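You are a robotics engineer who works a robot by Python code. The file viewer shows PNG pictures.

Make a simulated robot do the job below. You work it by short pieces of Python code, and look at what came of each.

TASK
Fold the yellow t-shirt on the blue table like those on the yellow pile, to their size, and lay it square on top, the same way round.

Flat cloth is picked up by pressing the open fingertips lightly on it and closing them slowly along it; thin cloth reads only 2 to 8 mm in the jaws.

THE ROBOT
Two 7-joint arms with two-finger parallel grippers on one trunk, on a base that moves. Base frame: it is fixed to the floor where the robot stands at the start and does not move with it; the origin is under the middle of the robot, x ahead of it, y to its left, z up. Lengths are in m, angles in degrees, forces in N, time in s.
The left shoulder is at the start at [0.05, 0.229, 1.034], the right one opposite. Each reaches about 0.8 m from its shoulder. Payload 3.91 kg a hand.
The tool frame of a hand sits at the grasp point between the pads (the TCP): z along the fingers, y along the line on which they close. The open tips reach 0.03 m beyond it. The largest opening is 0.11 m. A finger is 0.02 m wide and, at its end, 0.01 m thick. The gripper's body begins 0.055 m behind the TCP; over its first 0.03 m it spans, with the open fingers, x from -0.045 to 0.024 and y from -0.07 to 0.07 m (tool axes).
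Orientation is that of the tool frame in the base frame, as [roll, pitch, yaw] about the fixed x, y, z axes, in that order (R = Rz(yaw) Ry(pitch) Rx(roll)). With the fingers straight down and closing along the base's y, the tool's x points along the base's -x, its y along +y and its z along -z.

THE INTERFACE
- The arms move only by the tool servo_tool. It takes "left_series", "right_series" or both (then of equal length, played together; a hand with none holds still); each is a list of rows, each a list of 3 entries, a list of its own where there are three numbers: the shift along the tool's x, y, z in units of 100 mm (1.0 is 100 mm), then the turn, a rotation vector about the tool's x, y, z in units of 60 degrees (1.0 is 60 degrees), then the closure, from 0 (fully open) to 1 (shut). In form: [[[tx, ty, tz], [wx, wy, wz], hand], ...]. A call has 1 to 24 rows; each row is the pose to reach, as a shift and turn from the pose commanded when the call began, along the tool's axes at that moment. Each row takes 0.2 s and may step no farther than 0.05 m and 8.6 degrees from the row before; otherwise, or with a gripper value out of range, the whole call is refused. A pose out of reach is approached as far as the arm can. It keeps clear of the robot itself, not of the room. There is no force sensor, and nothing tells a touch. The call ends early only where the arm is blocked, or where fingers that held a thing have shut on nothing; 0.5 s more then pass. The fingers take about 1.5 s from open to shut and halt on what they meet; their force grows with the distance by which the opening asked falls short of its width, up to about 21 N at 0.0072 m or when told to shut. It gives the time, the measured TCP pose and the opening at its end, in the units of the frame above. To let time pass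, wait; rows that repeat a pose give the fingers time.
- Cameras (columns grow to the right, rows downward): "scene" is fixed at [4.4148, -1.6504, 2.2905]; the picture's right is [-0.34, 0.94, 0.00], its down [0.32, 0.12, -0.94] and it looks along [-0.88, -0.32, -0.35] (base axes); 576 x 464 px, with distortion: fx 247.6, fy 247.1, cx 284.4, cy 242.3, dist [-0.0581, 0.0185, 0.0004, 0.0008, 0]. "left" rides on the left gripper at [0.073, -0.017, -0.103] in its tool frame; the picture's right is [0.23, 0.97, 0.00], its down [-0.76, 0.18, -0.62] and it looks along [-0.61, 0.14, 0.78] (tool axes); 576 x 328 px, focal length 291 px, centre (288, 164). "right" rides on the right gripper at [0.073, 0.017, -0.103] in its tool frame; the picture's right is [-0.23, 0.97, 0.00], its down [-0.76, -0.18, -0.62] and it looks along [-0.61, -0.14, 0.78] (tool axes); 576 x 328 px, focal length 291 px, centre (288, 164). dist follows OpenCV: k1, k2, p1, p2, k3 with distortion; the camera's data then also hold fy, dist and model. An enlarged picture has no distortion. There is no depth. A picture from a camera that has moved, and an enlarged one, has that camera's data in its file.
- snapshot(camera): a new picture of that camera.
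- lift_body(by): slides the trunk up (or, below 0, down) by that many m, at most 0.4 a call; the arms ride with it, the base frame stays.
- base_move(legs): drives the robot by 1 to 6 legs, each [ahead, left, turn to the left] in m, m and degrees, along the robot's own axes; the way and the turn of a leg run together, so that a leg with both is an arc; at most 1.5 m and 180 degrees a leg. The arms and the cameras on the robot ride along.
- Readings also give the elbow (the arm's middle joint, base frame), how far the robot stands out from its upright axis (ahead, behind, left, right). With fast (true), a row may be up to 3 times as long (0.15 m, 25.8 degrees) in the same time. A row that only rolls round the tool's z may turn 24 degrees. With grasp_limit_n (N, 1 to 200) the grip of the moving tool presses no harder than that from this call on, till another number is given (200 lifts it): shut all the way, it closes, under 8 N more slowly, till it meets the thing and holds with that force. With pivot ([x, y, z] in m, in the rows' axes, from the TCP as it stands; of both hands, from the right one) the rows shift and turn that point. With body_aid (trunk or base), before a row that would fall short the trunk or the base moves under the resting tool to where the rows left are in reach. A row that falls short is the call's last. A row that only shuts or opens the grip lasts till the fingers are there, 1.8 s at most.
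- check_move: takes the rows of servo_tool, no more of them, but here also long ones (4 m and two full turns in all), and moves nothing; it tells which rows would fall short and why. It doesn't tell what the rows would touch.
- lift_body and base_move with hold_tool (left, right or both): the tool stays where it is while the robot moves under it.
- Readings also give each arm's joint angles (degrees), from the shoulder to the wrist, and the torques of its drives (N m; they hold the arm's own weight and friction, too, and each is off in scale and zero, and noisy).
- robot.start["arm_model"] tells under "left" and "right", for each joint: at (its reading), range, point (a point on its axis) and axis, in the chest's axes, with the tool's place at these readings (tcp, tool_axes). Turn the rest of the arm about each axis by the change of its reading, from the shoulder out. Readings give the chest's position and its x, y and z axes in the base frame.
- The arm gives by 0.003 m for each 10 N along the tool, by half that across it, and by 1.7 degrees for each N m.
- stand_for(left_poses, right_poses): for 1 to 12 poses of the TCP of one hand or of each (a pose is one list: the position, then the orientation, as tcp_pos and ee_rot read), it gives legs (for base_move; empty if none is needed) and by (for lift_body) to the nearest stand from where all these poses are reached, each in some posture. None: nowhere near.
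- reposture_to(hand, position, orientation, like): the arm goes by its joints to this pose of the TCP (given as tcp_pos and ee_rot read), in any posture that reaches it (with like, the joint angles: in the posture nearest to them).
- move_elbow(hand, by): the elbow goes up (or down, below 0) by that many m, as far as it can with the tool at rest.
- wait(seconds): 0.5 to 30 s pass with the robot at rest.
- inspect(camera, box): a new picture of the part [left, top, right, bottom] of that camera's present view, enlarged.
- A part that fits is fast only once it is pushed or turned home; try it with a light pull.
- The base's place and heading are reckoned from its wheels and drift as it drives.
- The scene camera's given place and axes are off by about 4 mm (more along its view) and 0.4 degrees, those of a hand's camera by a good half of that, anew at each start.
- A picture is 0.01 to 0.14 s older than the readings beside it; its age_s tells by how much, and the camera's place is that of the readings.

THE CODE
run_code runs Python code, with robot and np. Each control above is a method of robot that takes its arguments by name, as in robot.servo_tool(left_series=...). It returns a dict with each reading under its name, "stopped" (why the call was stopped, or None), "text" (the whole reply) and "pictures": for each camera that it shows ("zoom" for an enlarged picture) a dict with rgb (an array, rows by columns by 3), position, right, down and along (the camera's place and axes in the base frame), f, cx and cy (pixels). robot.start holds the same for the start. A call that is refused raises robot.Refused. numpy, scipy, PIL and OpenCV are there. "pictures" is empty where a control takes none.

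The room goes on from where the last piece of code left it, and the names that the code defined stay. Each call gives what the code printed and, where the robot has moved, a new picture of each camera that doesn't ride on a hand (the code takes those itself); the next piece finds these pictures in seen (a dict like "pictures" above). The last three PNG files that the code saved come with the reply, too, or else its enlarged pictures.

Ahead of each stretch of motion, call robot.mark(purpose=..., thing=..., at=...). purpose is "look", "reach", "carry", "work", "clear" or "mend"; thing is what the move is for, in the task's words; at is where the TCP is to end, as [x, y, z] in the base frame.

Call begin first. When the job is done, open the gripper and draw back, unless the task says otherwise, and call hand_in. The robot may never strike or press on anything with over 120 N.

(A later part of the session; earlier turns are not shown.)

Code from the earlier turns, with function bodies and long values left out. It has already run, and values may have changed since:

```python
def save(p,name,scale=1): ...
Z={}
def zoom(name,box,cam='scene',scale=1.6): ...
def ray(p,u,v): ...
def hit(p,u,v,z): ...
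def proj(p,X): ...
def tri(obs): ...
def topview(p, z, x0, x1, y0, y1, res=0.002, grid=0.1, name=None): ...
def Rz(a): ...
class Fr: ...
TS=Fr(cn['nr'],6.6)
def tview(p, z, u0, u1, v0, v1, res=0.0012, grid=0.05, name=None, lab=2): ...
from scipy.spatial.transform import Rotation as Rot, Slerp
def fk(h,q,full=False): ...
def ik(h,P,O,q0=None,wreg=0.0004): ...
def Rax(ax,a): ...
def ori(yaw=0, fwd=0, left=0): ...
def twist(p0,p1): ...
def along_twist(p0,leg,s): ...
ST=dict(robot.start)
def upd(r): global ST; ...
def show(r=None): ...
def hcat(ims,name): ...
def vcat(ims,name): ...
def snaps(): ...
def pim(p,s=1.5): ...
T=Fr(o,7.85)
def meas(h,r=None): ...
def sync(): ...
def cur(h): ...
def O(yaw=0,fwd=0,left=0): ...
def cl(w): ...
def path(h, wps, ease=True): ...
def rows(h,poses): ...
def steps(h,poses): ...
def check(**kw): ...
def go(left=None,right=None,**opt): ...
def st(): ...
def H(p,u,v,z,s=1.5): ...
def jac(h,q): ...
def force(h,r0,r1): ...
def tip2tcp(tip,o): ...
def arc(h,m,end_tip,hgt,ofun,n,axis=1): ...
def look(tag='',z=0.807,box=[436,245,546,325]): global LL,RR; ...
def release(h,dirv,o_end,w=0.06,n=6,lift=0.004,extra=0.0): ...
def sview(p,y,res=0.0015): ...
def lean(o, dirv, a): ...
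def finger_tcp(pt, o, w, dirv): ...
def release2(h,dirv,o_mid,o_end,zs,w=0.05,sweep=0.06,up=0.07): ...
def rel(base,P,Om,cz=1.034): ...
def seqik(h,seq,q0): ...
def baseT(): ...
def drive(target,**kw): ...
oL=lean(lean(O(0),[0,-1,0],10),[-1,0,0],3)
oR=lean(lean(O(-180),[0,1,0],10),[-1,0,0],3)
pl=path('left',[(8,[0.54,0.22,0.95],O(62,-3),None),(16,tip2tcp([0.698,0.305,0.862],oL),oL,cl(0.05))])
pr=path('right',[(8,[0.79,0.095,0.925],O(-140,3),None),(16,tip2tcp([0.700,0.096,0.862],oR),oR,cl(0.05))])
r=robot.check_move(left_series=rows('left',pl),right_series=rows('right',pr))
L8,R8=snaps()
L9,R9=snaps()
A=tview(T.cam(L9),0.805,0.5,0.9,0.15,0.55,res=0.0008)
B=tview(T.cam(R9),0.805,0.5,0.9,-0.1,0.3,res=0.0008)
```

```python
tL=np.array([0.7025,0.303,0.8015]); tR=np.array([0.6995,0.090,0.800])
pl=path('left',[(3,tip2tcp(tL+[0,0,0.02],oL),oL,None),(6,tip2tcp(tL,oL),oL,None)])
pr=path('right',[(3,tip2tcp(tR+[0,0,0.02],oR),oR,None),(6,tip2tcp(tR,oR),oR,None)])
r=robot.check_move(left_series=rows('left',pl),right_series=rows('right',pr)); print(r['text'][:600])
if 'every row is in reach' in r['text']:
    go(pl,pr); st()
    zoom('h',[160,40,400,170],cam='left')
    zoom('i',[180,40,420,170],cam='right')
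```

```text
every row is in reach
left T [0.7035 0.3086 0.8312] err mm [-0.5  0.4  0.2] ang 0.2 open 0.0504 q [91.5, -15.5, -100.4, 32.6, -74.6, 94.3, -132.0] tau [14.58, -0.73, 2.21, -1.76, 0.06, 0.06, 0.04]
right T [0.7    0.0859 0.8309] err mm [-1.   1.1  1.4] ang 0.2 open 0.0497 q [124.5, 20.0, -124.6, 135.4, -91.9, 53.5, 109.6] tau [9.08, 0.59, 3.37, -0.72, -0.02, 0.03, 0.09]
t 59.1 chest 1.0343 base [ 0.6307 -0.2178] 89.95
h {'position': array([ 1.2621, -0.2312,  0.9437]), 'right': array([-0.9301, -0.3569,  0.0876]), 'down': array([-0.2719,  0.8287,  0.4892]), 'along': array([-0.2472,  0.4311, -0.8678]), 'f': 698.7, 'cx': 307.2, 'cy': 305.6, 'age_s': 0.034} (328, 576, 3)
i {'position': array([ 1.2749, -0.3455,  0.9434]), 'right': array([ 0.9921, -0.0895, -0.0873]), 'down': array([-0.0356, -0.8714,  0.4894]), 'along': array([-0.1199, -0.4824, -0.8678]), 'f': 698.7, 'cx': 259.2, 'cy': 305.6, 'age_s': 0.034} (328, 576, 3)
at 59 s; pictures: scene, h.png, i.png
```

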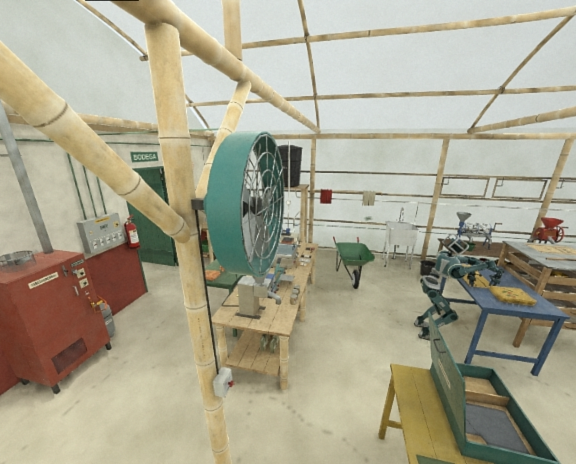

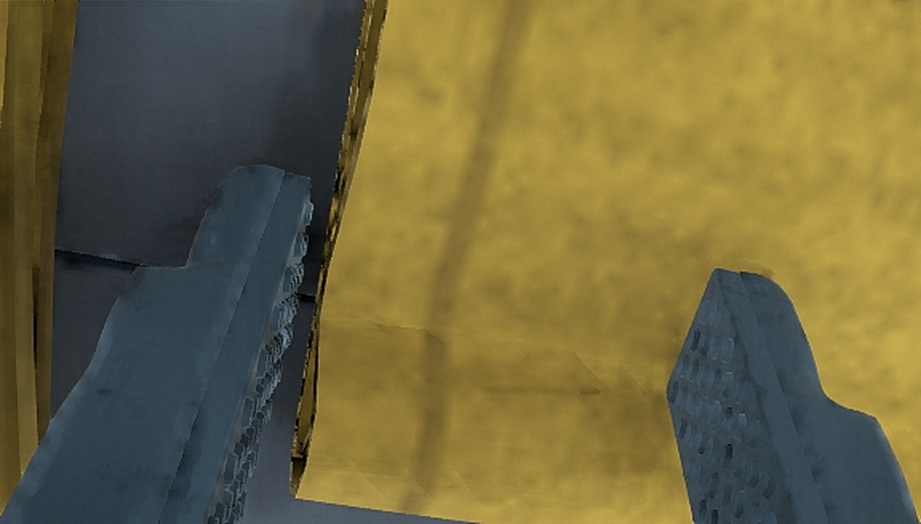

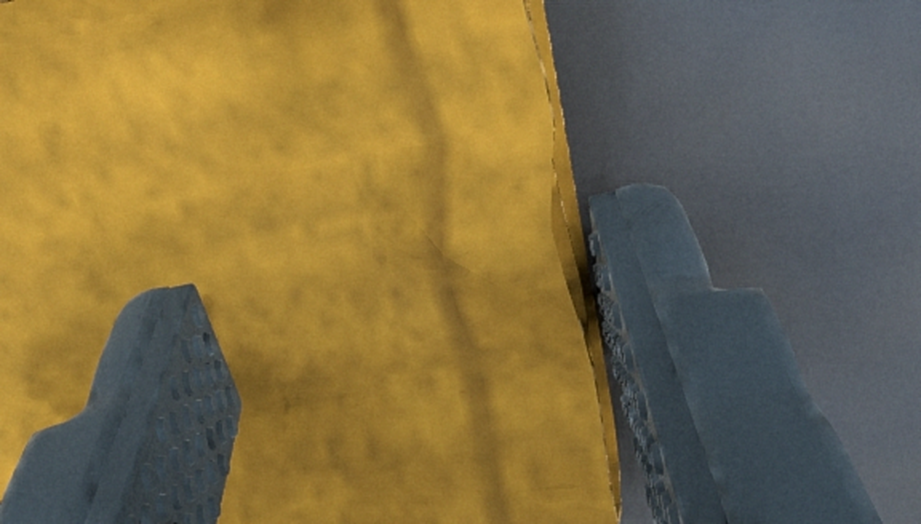

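```python
pL,_=cur('left');pR,_=cur('right')
robot.mark(purpose='work',thing='yellow t-shirt, pinch the hem corners',at=T.w(pL+[-0.021,0,-0.003]).tolist())
pl=path('left',[(1,pL+[0,0,-0.003],None,None),(9,pL+[-0.021,0,-0.002],None,1.0),(11,None,None,1.0)],ease=False)
pr=path('right',[(1,pR+[0,0,-0.001],None,None),(9,pR+[-0.020,0,-0.001],None,1.0),(11,None,None,1.0)],ease=False)
go(pl,pr); st()
LL,RR=snaps(); vcat([pim(LL),pim(RR)],'hands.png')
zoom('h',[180,30,400,170],cam='left')
zoom('i',[180,30,400,170],cam='right')
```

```text
left T [0.6833 0.3084 0.8308] err mm [0.2 0.2 1.8] ang 0.4 open 0.0078 q [92.2, -9.9, -100.4, 40.7, -74.8, 93.1, -129.4] tau [12.91, 0.55, 1.91, -1.87, -0.17, 0.18, -0.01]
right T [0.6803 0.0854 0.8312] err mm [-0.7  0.7  2.7] ang 0.3 open 0.0077 q [123.4, 16.4, -122.3, 133.1, -90.8, 54.1, 111.2] tau [7.11, -1.03, 3.32, -1.14, -0.04, -0.37, 0.11]
t 61.5 chest 1.0342 base [ 0.6306 -0.2178] 89.95
h {'position': array([ 1.2428, -0.2346,  0.943 ]), 'right': array([-0.9291, -0.3592,  0.0874]), 'down': array([-0.2727,  0.8255,  0.4942]), 'along': array([-0.2496,  0.4353, -0.8649]), 'f': 682.1, 'cx': 283.3, 'cy': 313.9, 'age_s': 0.03} (328, 576, 3)
i {'position': array([ 1.2555, -0.3487,  0.9439]), 'right': array([ 0.9922, -0.0887, -0.0869]), 'down': array([-0.0353, -0.8727,  0.487 ]), 'along': array([-0.119 , -0.4802, -0.8691]), 'f': 682.1, 'cx': 283.3, 'cy': 313.9, 'age_s': 0.029} (328, 576, 3)
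at 62 s; pictures: scene, hands.png, h.png, i.png
```

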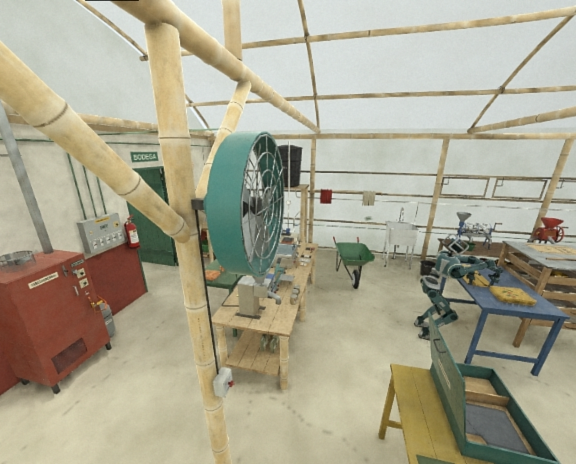

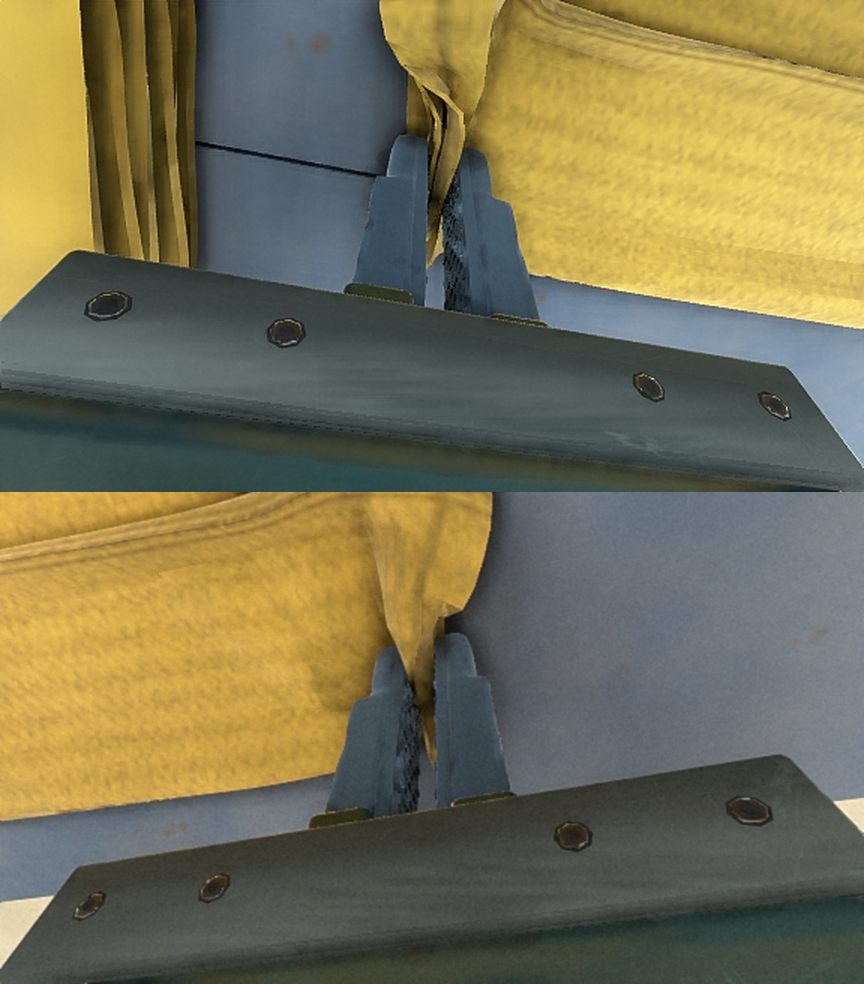

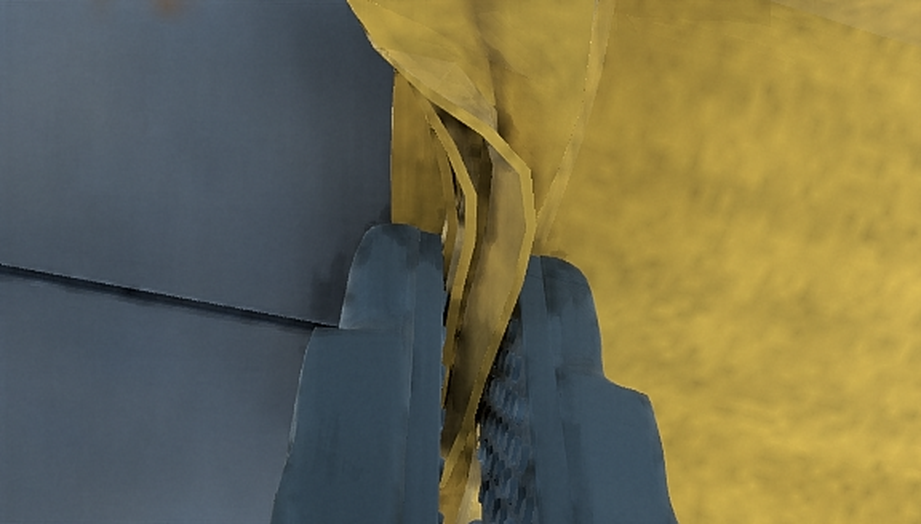

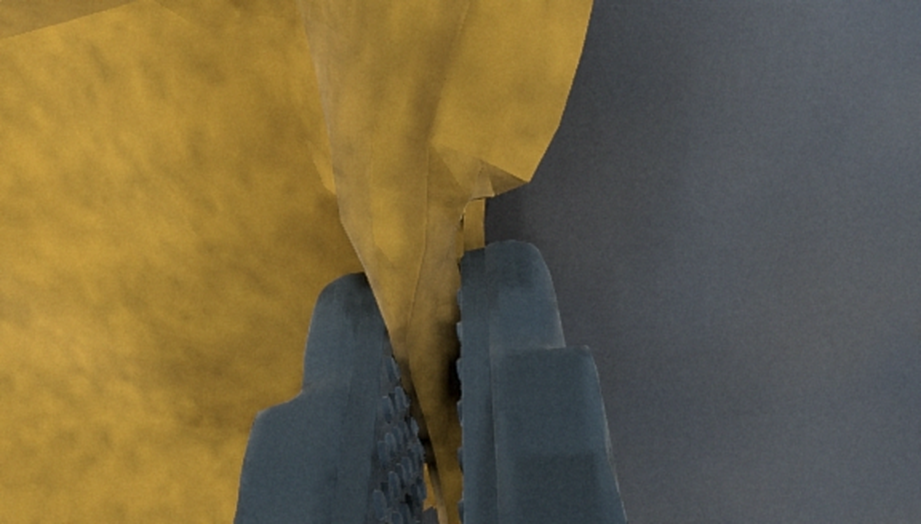

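```python
oL0=lean(O(0),[0,-1,0],10); oR0=lean(O(-180),[0,1,0],10)
for lat in [0.10,0.14,0.18,0.22]:
  for tl in [0,15]:
    u=0.63-lat; a=lean(oL0,[1,0,0],tl); b=lean(oR0,[1,0,0],tl)
    pl=[(tip2tcp([0.60,0.303,0.93],oL0),oL0,1),(tip2tcp([u,0.303,0.84],a),a,1)]
    pr=[(tip2tcp([0.60,0.09,0.93],oR0),oR0,1),(tip2tcp([u,0.09,0.84],b),b,1)]
    r=robot.check_move(left_series=rows('left',pl),right_series=rows('right',pr)); print(lat,tl,r['text'][:300].replace('\n',' | '))
```

```text
0.1 0 every row is in reach
0.1 15 every row is in reach
0.14 0 every row is in reach
0.14 15 every row is in reach
0.18 0 every row is in reach
0.18 15 right hand would fall short: row 2 (row 2: joint 2 at its end (1 is at the shoulder); short by 0.027 m and 2.0 degrees; no clear posture reaches the last pose from here; it does with the base 0.071 m ahead and 0.071 to the left and the trunk moved by 0.15; with body_aid the robot looks for a place f
0.22 0 right hand would fall short: row 2 (row 2: joint 2 at its end (1 is at the shoulder); short by 0.016 m and 0.0 degrees; no clear posture reaches the last pose from here; it does with the base 0.071 m ahead and 0.071 to the left and the trunk moved by 0.15; with body_aid the robot looks for a place f
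0.22 15 right hand would fall short: row 2 (row 2: joint 2 at its end (1 is at the shoulder); short by 0.063 m and 4.0 degrees; no clear posture reaches the last pose from here; it does with the base 0.0 m ahead and 0.1 to the left and the trunk moved by 0.15; with body_aid the robot looks for a place from
at 62 s; pictures: scene
```

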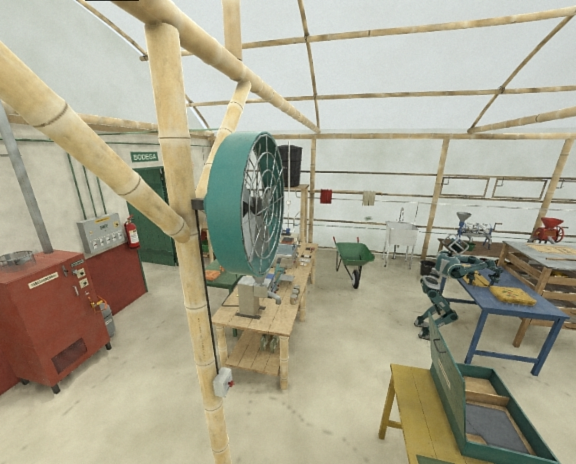

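```python
robot.mark(purpose='work',thing='yellow t-shirt, fold the hem up to the collar',at=T.w([0.10,0.303,0.86]).tolist())
pl=path('left',[(3,tip2tcp([0.671,0.303,0.84],oL0),oL0,None),(9,tip2tcp([0.602,0.303,0.945],oL0),oL0,None)])
pr=path('right',[(3,tip2tcp([0.669,0.090,0.84],oR0),oR0,None),(9,tip2tcp([0.600,0.090,0.945],oR0),oR0,None)])
r=robot.check_move(left_series=rows('left',pl),right_series=rows('right',pr)); print(r['text'][:600])
if 'every row is in reach' in r['text']:
    go(pl,pr); st()
    LL,RR=snaps(); vcat([pim(LL),pim(RR)],'hands.png'); zoom('i',[452,246,512,306])
```

```text
every row is in reach
left T [0.6009 0.3085 0.974 ] err mm [-1.1  0.3 -0.5] ang 0.2 open 0.0075 q [106.5, 5.9, -95.3, 54.1, -66.8, 103.3, -130.1] tau [15.53, 0.39, 3.83, -2.6, 0.09, 0.05, -0.01]
right T [0.5988 0.0853 0.9742] err mm [-1.2  0.5 -0.3] ang 0.3 open 0.0068 q [133.9, 8.4, -101.8, 114.0, -60.4, 72.3, 97.1] tau [9.49, 3.58, 4.49, -3.77, -0.18, 0.08, 0.12]
t 63.8 chest 1.0344 base [ 0.6307 -0.2178] 89.95
i {'position': array([ 4.4148, -1.6504,  2.2905]), 'right': array([-0.3444,  0.9388,  0.    ]), 'down': array([ 0.3241,  0.1189, -0.9385]), 'along': array([-0.8811, -0.3232, -0.3452]), 'f': 1825.8, 'cx': -1214.9, 'cy': -27.5, 'age_s': 0.081} (461, 576, 3)
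at 64 s; pictures: scene, hands.png, i.png
```

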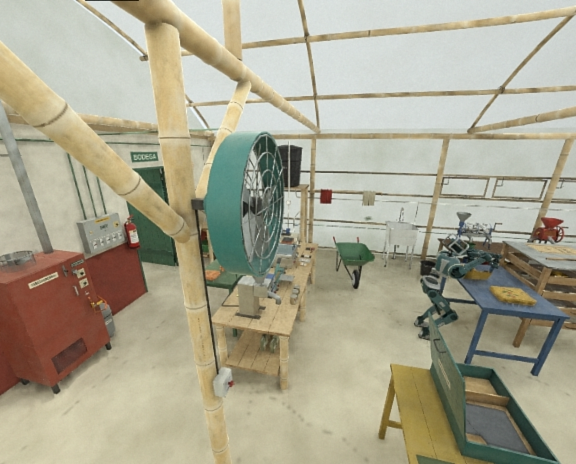

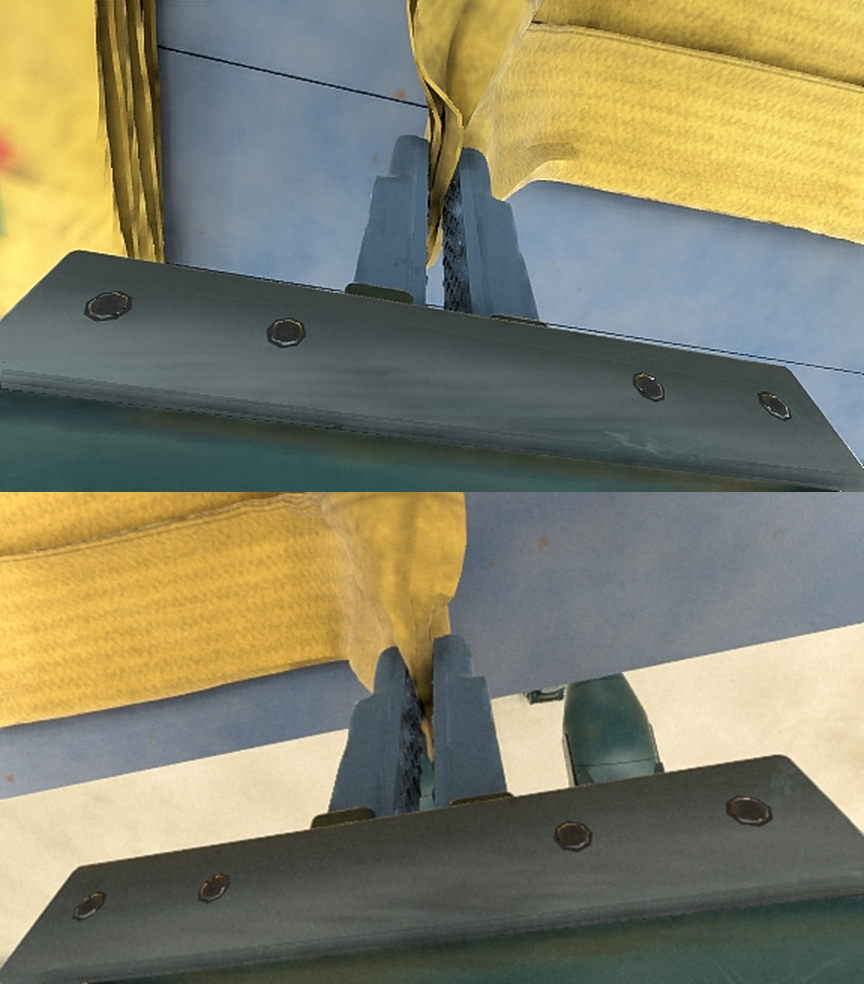

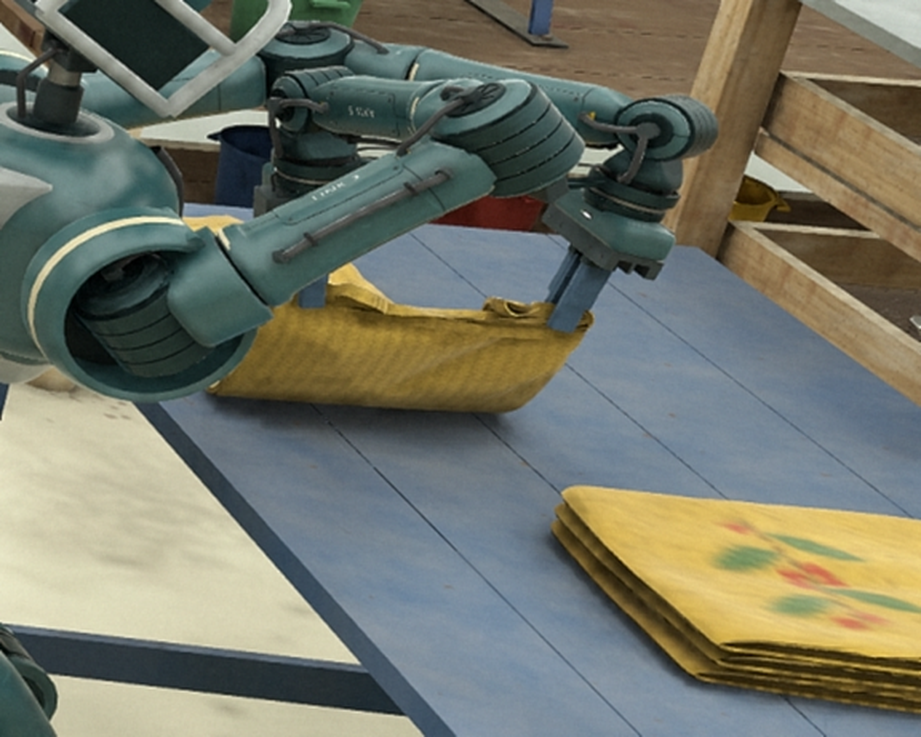

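```python
b=baseT(); drive([b[0]-0.38,b[1],b[2]]); st()
LL,RR=snaps(); vcat([pim(LL),pim(RR)],'hands.png'); zoom('i',[440,240,500,300])
A=tview(T.cam(LL),0.803,-0.1,0.5,0.1,0.55,res=0.001);B=tview(T.cam(RR),0.803,-0.1,0.5,-0.1,0.3,res=0.001)
vcat([A,B],'t2.png')
```

```text
leg [-0.    0.38  0.  ] stopped None now [ 0.243 -0.217 89.75 ]
left T [0.2134 0.3102 0.9739] err mm [0. 0. 0.] ang 0.0 open 0.0075 q [106.5, 5.7, -95.3, 53.9, -66.8, 103.4, -130.2] tau [14.87, 0.17, 3.88, -2.67, 0.07, 0.12, 0.01]
right T [0.2104 0.0869 0.9739] err mm [0. 0. 0.] ang 0.0 open 0.0068 q [133.9, 8.4, -101.8, 113.9, -60.4, 72.3, 97.1] tau [9.11, 4.19, 4.47, -3.64, -0.19, 0.05, 0.07]
t 68.2 chest 1.0343 base [ 0.2428 -0.2152] 89.75
i {'position': array([ 4.4148, -1.6504,  2.2905]), 'right': array([-0.3444,  0.9388,  0.    ]), 'down': array([ 0.3241,  0.1189, -0.9385]), 'along': array([-0.8811, -0.3232, -0.3452]), 'f': 1831.0, 'cx': -1123.9, 'cy': 18.2, 'age_s': 0.09} (461, 576, 3)
at 69 s; pictures: scene, hands.png, i.png, t2.png
```

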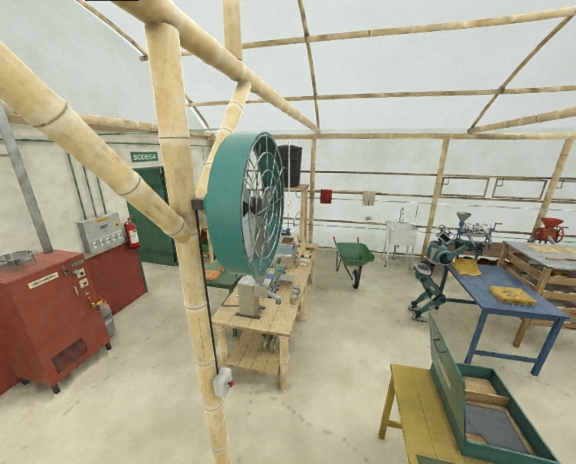

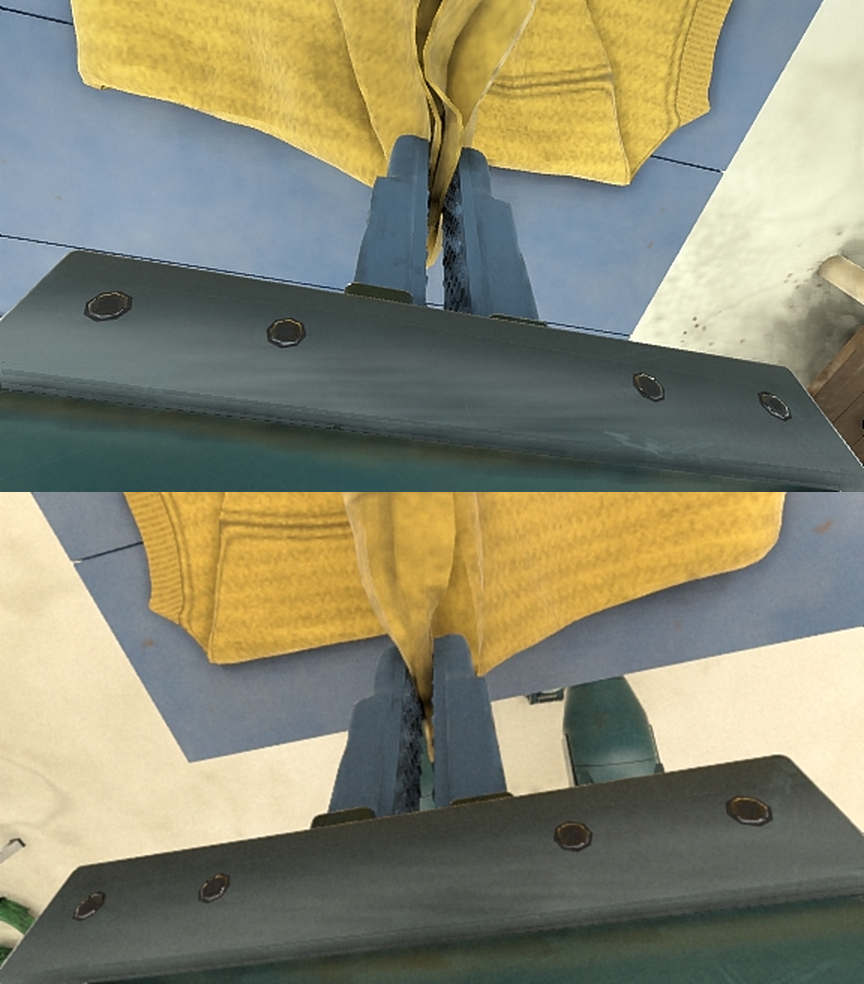

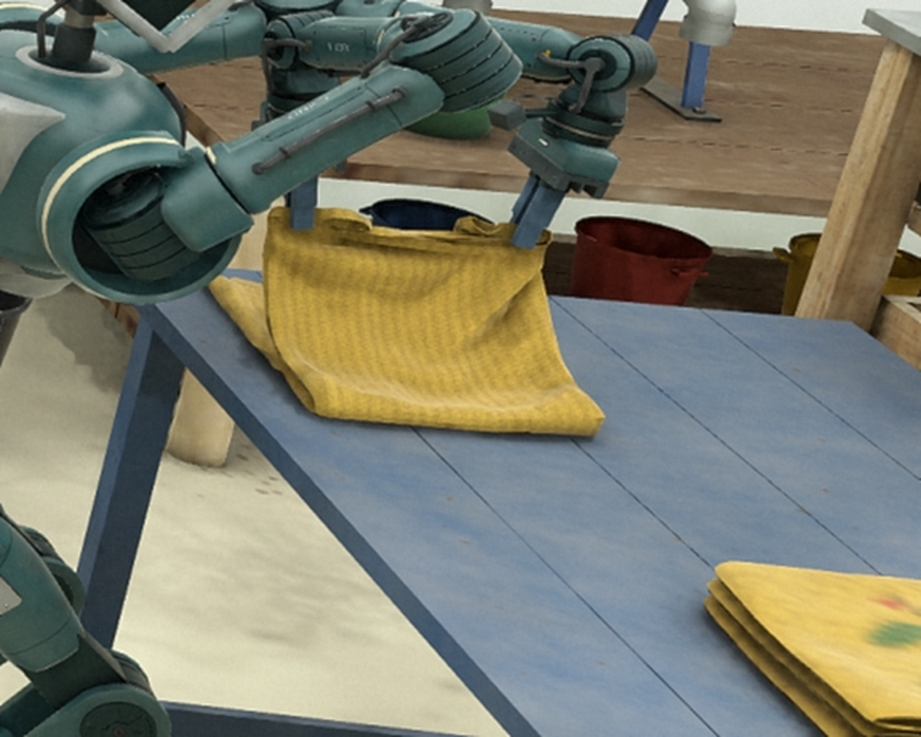

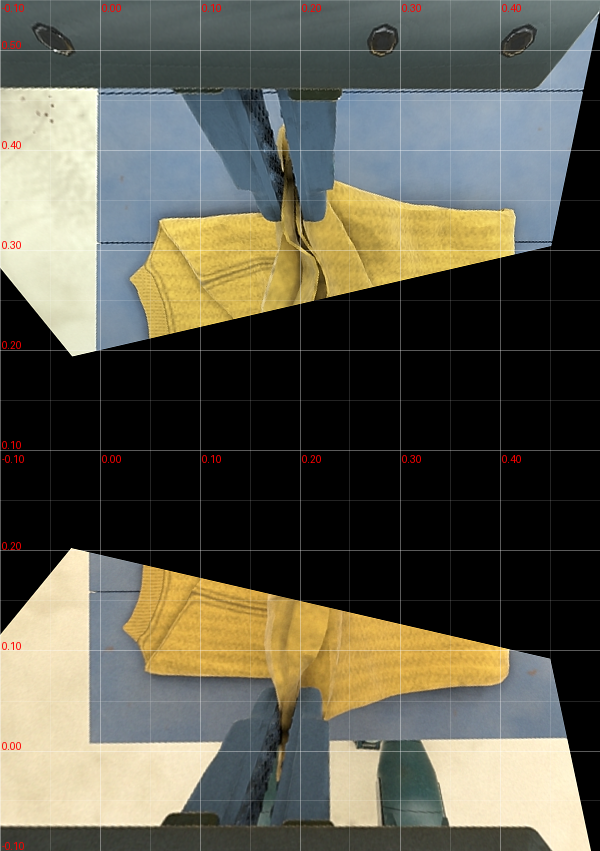

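```python
a=lean(oL0,[1,0,0],10); b=lean(oR0,[1,0,0],10)
pl=path('left',[(5,tip2tcp([0.145,0.307,0.895],lean(oL0,[1,0,0],5)),lean(oL0,[1,0,0],5),None),(11,tip2tcp([0.091,0.309,0.826],a),a,None)])
pr=path('right',[(5,tip2tcp([0.140,0.094,0.895],lean(oR0,[1,0,0],5)),lean(oR0,[1,0,0],5),None),(11,tip2tcp([0.084,0.097,0.825],b),b,None)])
r=robot.check_move(left_series=rows('left',pl),right_series=rows('right',pr)); print(r['text'][:600])
def hviews(z,u0,u1,name='t2.png',res=0.0008):
    A=tview(T.cam(LL),z,u0,u1,0.15,0.45,res=res);B=tview(T.cam(RR),z,u0,u1,-0.05,0.25,res=res); vcat([A,B],name)
if 'every row is in reach' in r['text']:
    go(pl,pr); st()
    LL,RR=snaps(); vcat([pim(LL),pim(RR)],'hands.png'); zoom('i',[440,245,495,295]); hviews(0.81,-0.1,0.5)
```

```text
every row is in reach
left T [0.0849 0.3142 0.8549] err mm [-1.   0.  -0.2] ang 0.2 open 0.0075 q [94.0, 31.4, -95.8, 72.9, -71.7, 88.5, -140.1] tau [14.63, 0.08, 4.77, -0.89, 0.15, 0.04, 0.02]
right T [0.0789 0.0918 0.8542] err mm [0.1 0.1 0.1] ang 0.1 open 0.0068 q [101.2, -21.8, -97.1, 83.4, -85.6, 92.2, 103.0] tau [10.35, 3.11, 5.85, -1.22, -0.14, 0.26, 0.09]
t 76.6 chest 1.0338 base [ 0.2426 -0.2152] 89.75
i {'position': array([ 4.4148, -1.6504,  2.2905]), 'right': array([-0.3444,  0.9388,  0.    ]), 'down': array([ 0.3241,  0.1189, -0.9385]), 'along': array([-0.8811, -0.3232, -0.3452]), 'f': 2203.5, 'cx': -1386.7, 'cy': -24.5, 'age_s': 0.088} (461, 576, 3)
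at 77 s; pictures: scene, hands.png, i.png, t2.png
```

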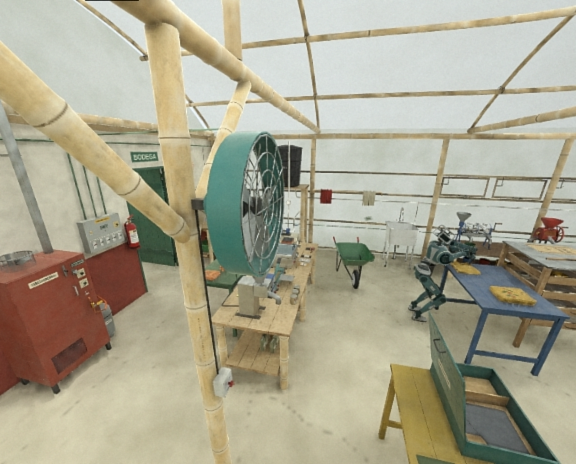

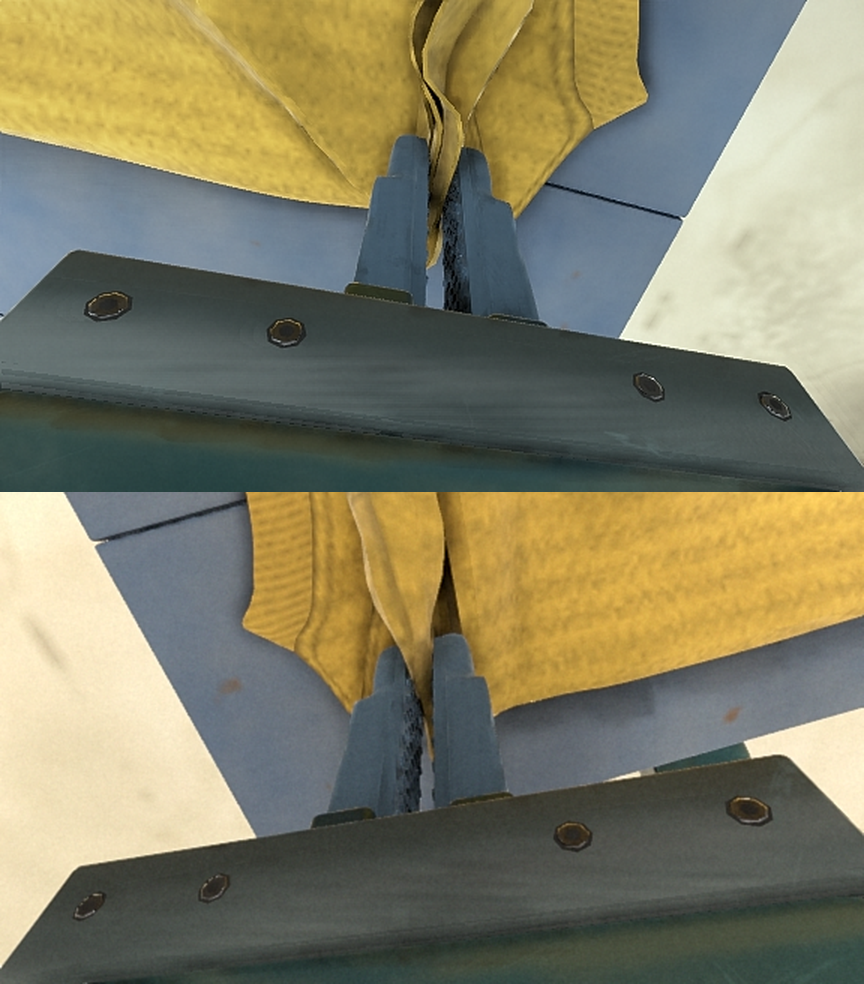

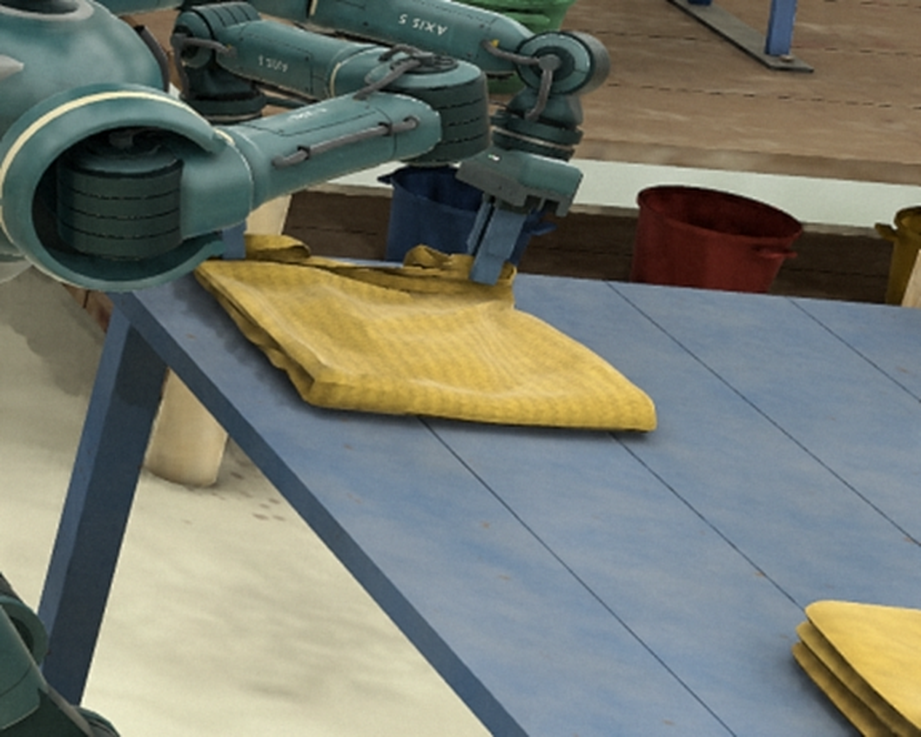

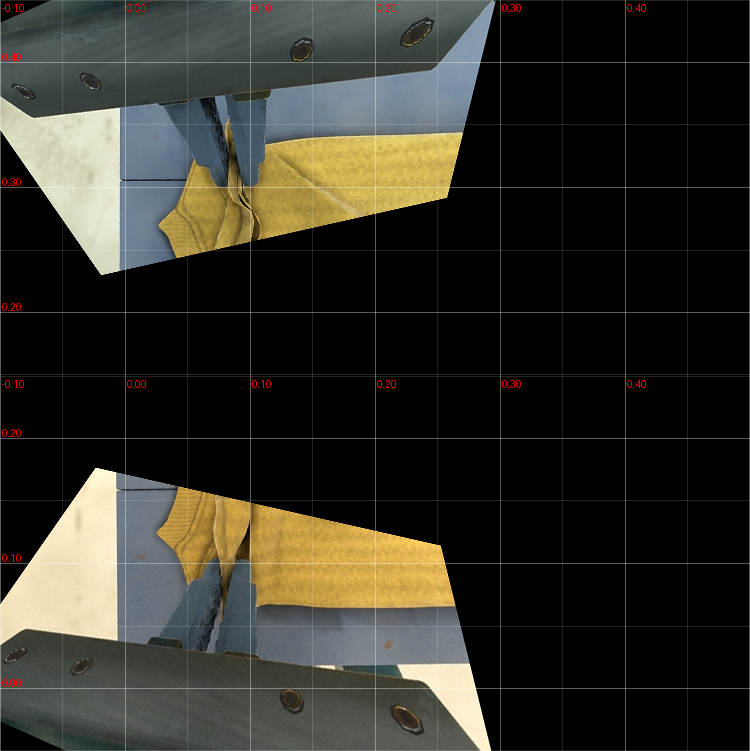

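```python
p=TS.cam(Z['i'])
print('fold bottom edge',[hit(p,u/1.6,v/1.6,0.808) for u,v in [(310,404),(420,415),(610,430),(655,430)]])
dU=np.array([-1.,0,0])
pl=release2('left',dU,lean(oL0,dU,2),lean(oL0,dU,14),0.8215,w=0.05,sweep=0.045,up=0.07)
pr=release2('right',dU,lean(oR0,dU,2),lean(oR0,dU,14),0.8205,w=0.05,sweep=0.045,up=0.07)
print(steps('left',pl),steps('right',pr),pl[-1][0],pr[-1][0])
r=robot.check_move(left_series=rows('left',pl),right_series=rows('right',pr)); print(r['text'][:600])
tview(p,0.815,-0.05,0.6,-0.05,0.45,res=0.0008,name='t1.png')
```

```text
fold bottom edge [array([0.3638, 0.0655, 0.808 ]), array([0.3648, 0.153 , 0.808 ]), array([0.3577, 0.3053, 0.808 ]), array([0.3483, 0.3444, 0.808 ])]
(np.float64(0.0245), np.float64(3.0)) (np.float64(0.0245), np.float64(3.0)) [0.0229 0.3142 0.9262] [0.0159 0.0918 0.9252]
every row is in reach
at 81 s; pictures: scene, t1.png
```

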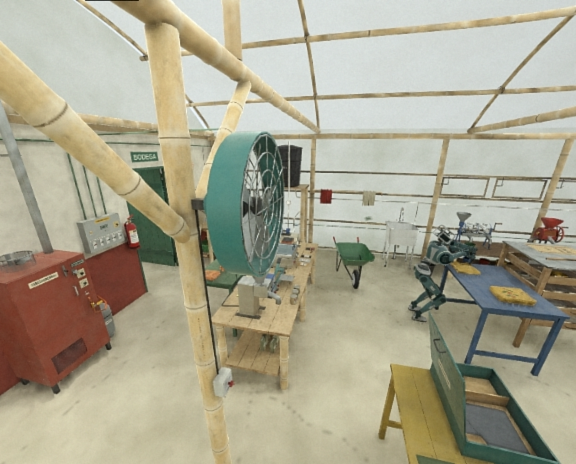

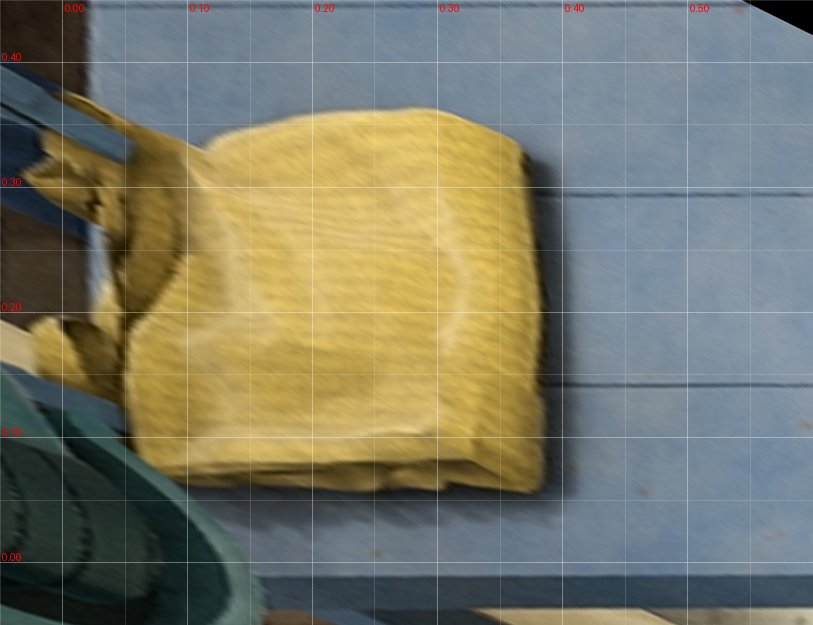

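```python
robot.mark(purpose='clear',thing='yellow t-shirt, hem',at=T.w(pl[-1][0]).tolist())
go(pl,pr); st()
LL,RR=snaps(); vcat([pim(LL),pim(RR)],'hands.png'); zoom('i',[445,250,490,290]); hviews(0.812,-0.1,0.5)
```

```text
left T [0.0215 0.3142 0.9268] err mm [-1.4 -0.   0.6] ang 0.3 open 0.0502 q [105.8, 28.2, -103.4, 70.5, -78.8, 105.8, -138.6] tau [14.24, -1.41, 4.15, -2.19, -0.06, 0.29, 0.02]
right T [0.0155 0.0911 0.9258] err mm [-0.3 -0.7  0.6] ang 0.3 open 0.0504 q [102.9, -18.4, -86.2, 85.5, -91.0, 79.9, 106.8] tau [10.37, 3.53, 6.19, -1.51, -0.28, -0.08, 0.06]
t 83.9 chest 1.034 base [ 0.2426 -0.2152] 89.75
i {'position': array([ 4.4148, -1.6504,  2.2905]), 'right': array([-0.3444,  0.9388,  0.    ]), 'down': array([ 0.3241,  0.1189, -0.9385]), 'along': array([-0.8811, -0.3232, -0.3452]), 'f': 2754.4, 'cx': -1804.4, 'cy': -87.7, 'age_s': 0.094} (461, 576, 3)
at 84 s; pictures: scene, hands.png, i.png, t2.png
```

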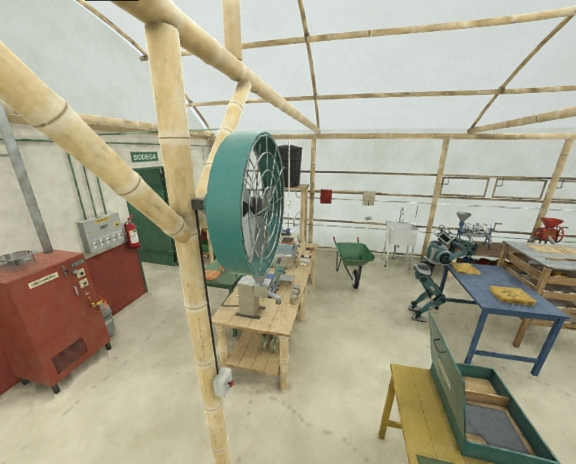

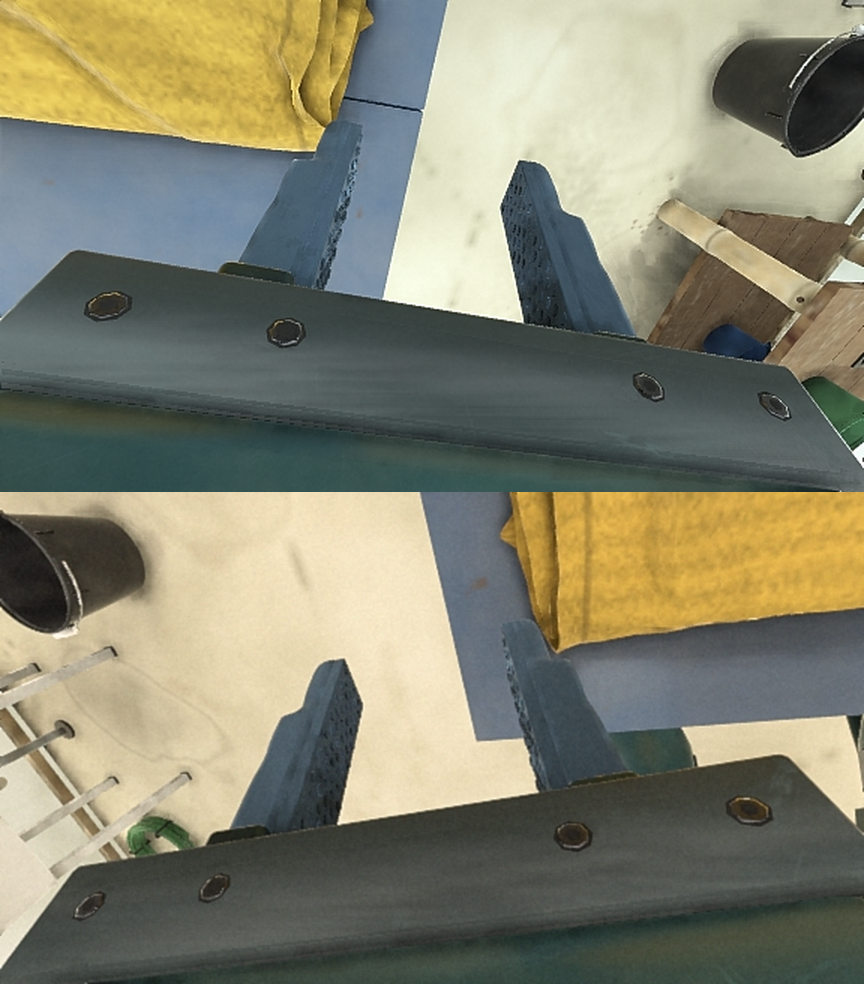

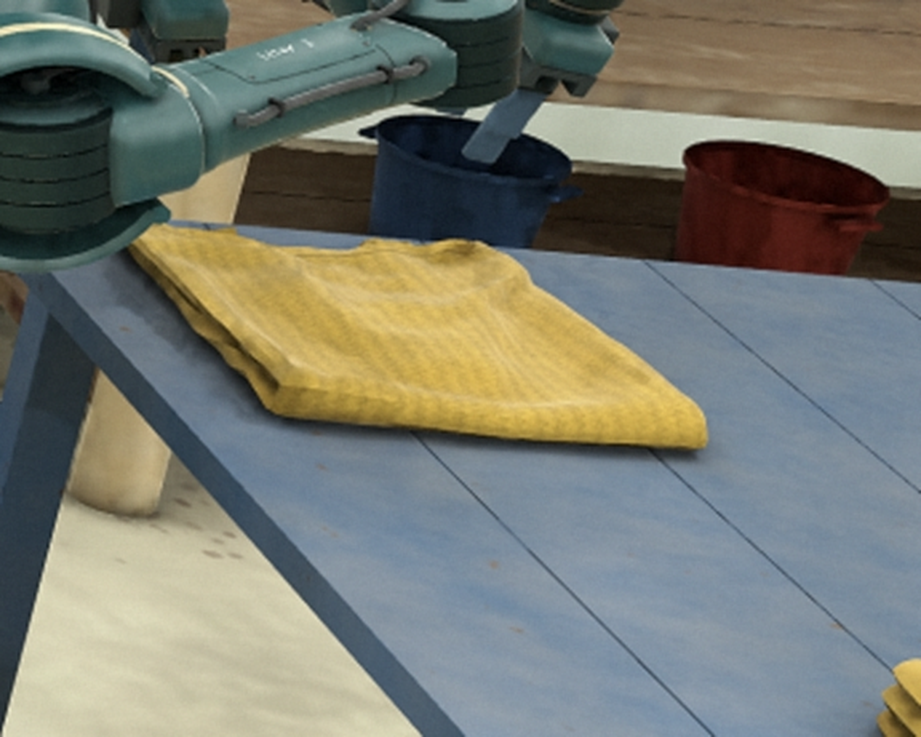

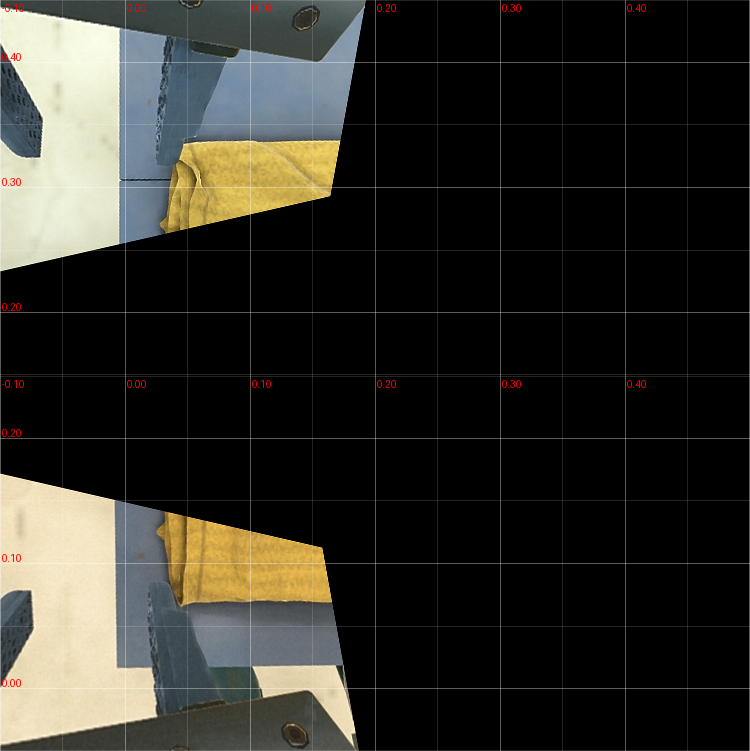

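```python
robot.mark(purpose='reach',thing='yellow t-shirt, corners of the folded edge',at=T.w([0.355,0.308,0.835]).tolist())
drive([0.36,-0.205,90])
oL=lean(oL0,[-1,0,0],5); oR=lean(oR0,[-1,0,0],5)
pl=path('left',[(6,tip2tcp([0.28,0.308,0.895],oL),oL,cl(0.052)),(10,tip2tcp([0.355,0.306,0.868],oL),oL,None)])
pr=path('right',[(6,tip2tcp([0.28,0.098,0.895],oR),oR,cl(0.052)),(10,tip2tcp([0.355,0.098,0.868],oR),oR,None)])
print(steps('left',pl),steps('right',pr))
r=robot.check_move(left_series=rows('left',pl),right_series=rows('right',pr)); print(r['text'][:600])
La,Ra=snaps()
if 'every row is in reach' in r['text']:
    go(pl,pr); st()
    LL,RR=snaps(); vcat([pim(LL),pim(RR)],'hands.png'); hviews(0.81,0.1,0.6)
```

```text
leg [ 0.012 -0.117  0.25 ] stopped None now [ 0.359 -0.204 90.35 ]
(np.float64(0.0328), np.float64(1.45)) (np.float64(0.0338), np.float64(1.48))
every row is in reach
left T [0.3578 0.3112 0.897 ] err mm [ 0.2  0.  -0.4] ang 0.2 open 0.0532 q [99.9, 1.1, -98.2, 55.9, -72.1, 98.9, -125.2] tau [14.54, 0.52, 4.02, -1.39, 0.02, 0.07, 0.0]
right T [0.3577 0.0928 0.8969] err mm [ 0.1 -0.  -0.5] ang 0.5 open 0.0504 q [101.4, 18.0, -88.7, 127.4, -89.3, 85.6, 110.4] tau [10.7, 0.01, 5.43, -1.36, -0.13, 0.18, 0.11]
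t 88.1 chest 1.0339 base [ 0.3559 -0.2045] 90.35000000000001
at 88 s; pictures: scene, hands.png, t2.png
```

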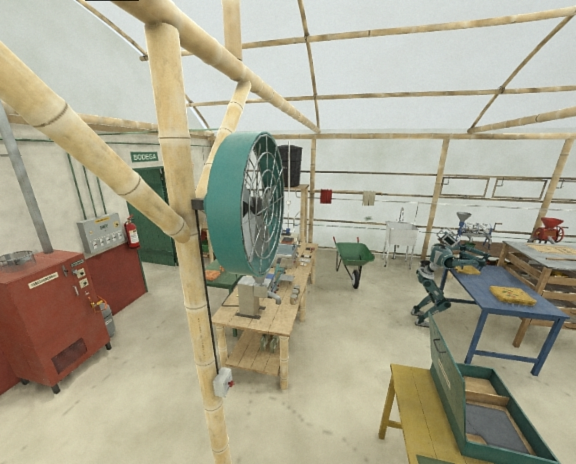

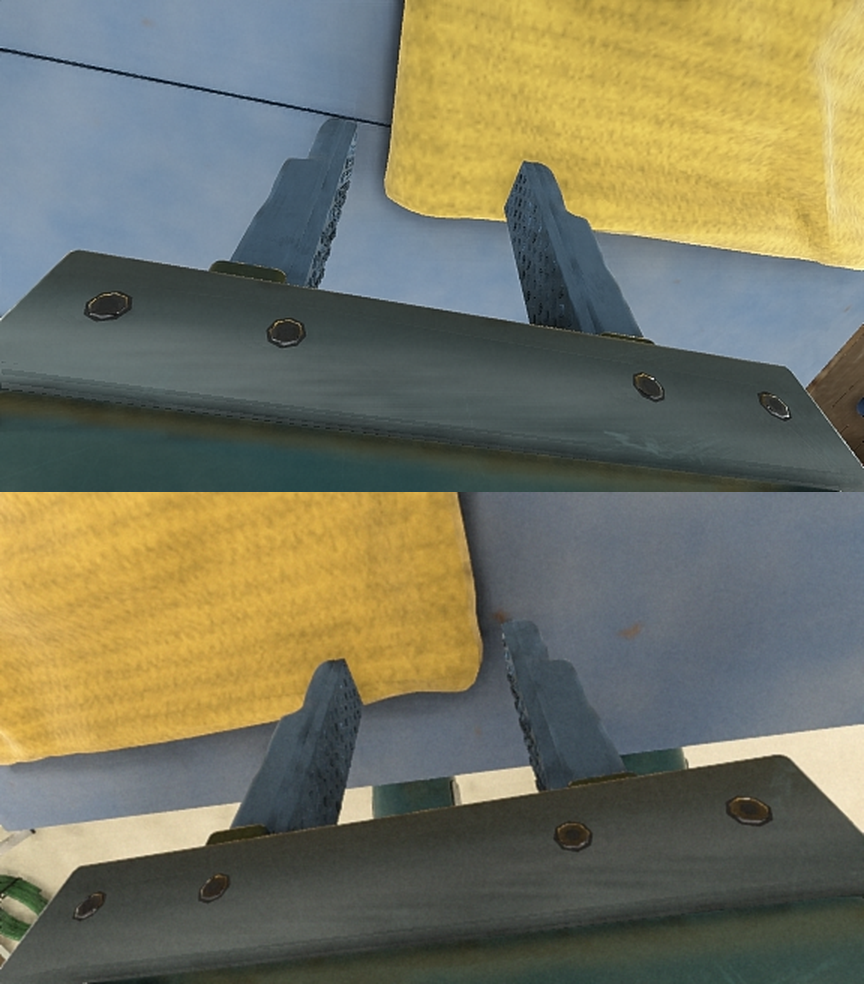

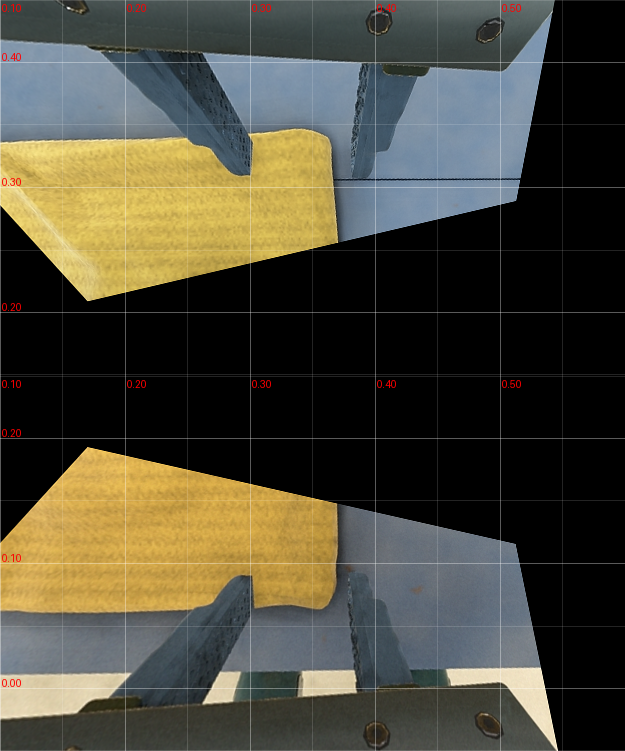

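```python
tL=np.array([0.3435,0.305,0.8025]); tR=np.array([0.348,0.098,0.8015])
pl=path('left',[(3,tip2tcp(tL+[0.001,0,0.028],oL),oL,None),(7,tip2tcp(tL,oL),oL,None)])
pr=path('right',[(3,tip2tcp(tR+[0.001,0,0.028],oR),oR,None),(7,tip2tcp(tR,oR),oR,None)])
go(pl,pr); st()
zoom('h',[160,40,400,170],cam='left')
zoom('i',[180,40,420,170],cam='right')
```

```text
left T [0.3463 0.3104 0.8337] err mm [0.2 0.2 1.8] ang 0.2 open 0.0533 q [94.1, 3.4, -100.8, 59.3, -75.8, 92.9, -124.8] tau [12.75, -0.95, 2.93, -1.44, 0.09, -0.05, 0.0]
right T [0.3508 0.0924 0.8324] err mm [ 0.2 -0.4  1.5] ang 0.4 open 0.0504 q [94.7, 15.8, -97.0, 127.1, -100.9, 81.5, 113.0] tau [9.41, 0.74, 4.19, -0.68, -0.28, 0.07, 0.05]
t 89.8 chest 1.0342 base [ 0.356  -0.2045] 90.35000000000001
h {'position': array([ 0.9126, -0.2778,  0.9449]), 'right': array([-0.9257, -0.3571,  0.125 ]), 'down': array([-0.2533,  0.8304,  0.4963]), 'along': array([-0.2811,  0.4277, -0.8591]), 'f': 698.7, 'cx': 307.2, 'cy': 305.6, 'age_s': 0.03} (328, 576, 3)
i {'position': array([ 0.9328, -0.385 ,  0.9436]), 'right': array([ 0.9882, -0.0843, -0.128 ]), 'down': array([-0.0091, -0.8656,  0.5006]), 'along': array([-0.153 , -0.4935, -0.8561]), 'f': 698.7, 'cx': 259.2, 'cy': 305.6, 'age_s': 0.039} (328, 576, 3)
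at 90 s; pictures: scene, h.png, i.png
```

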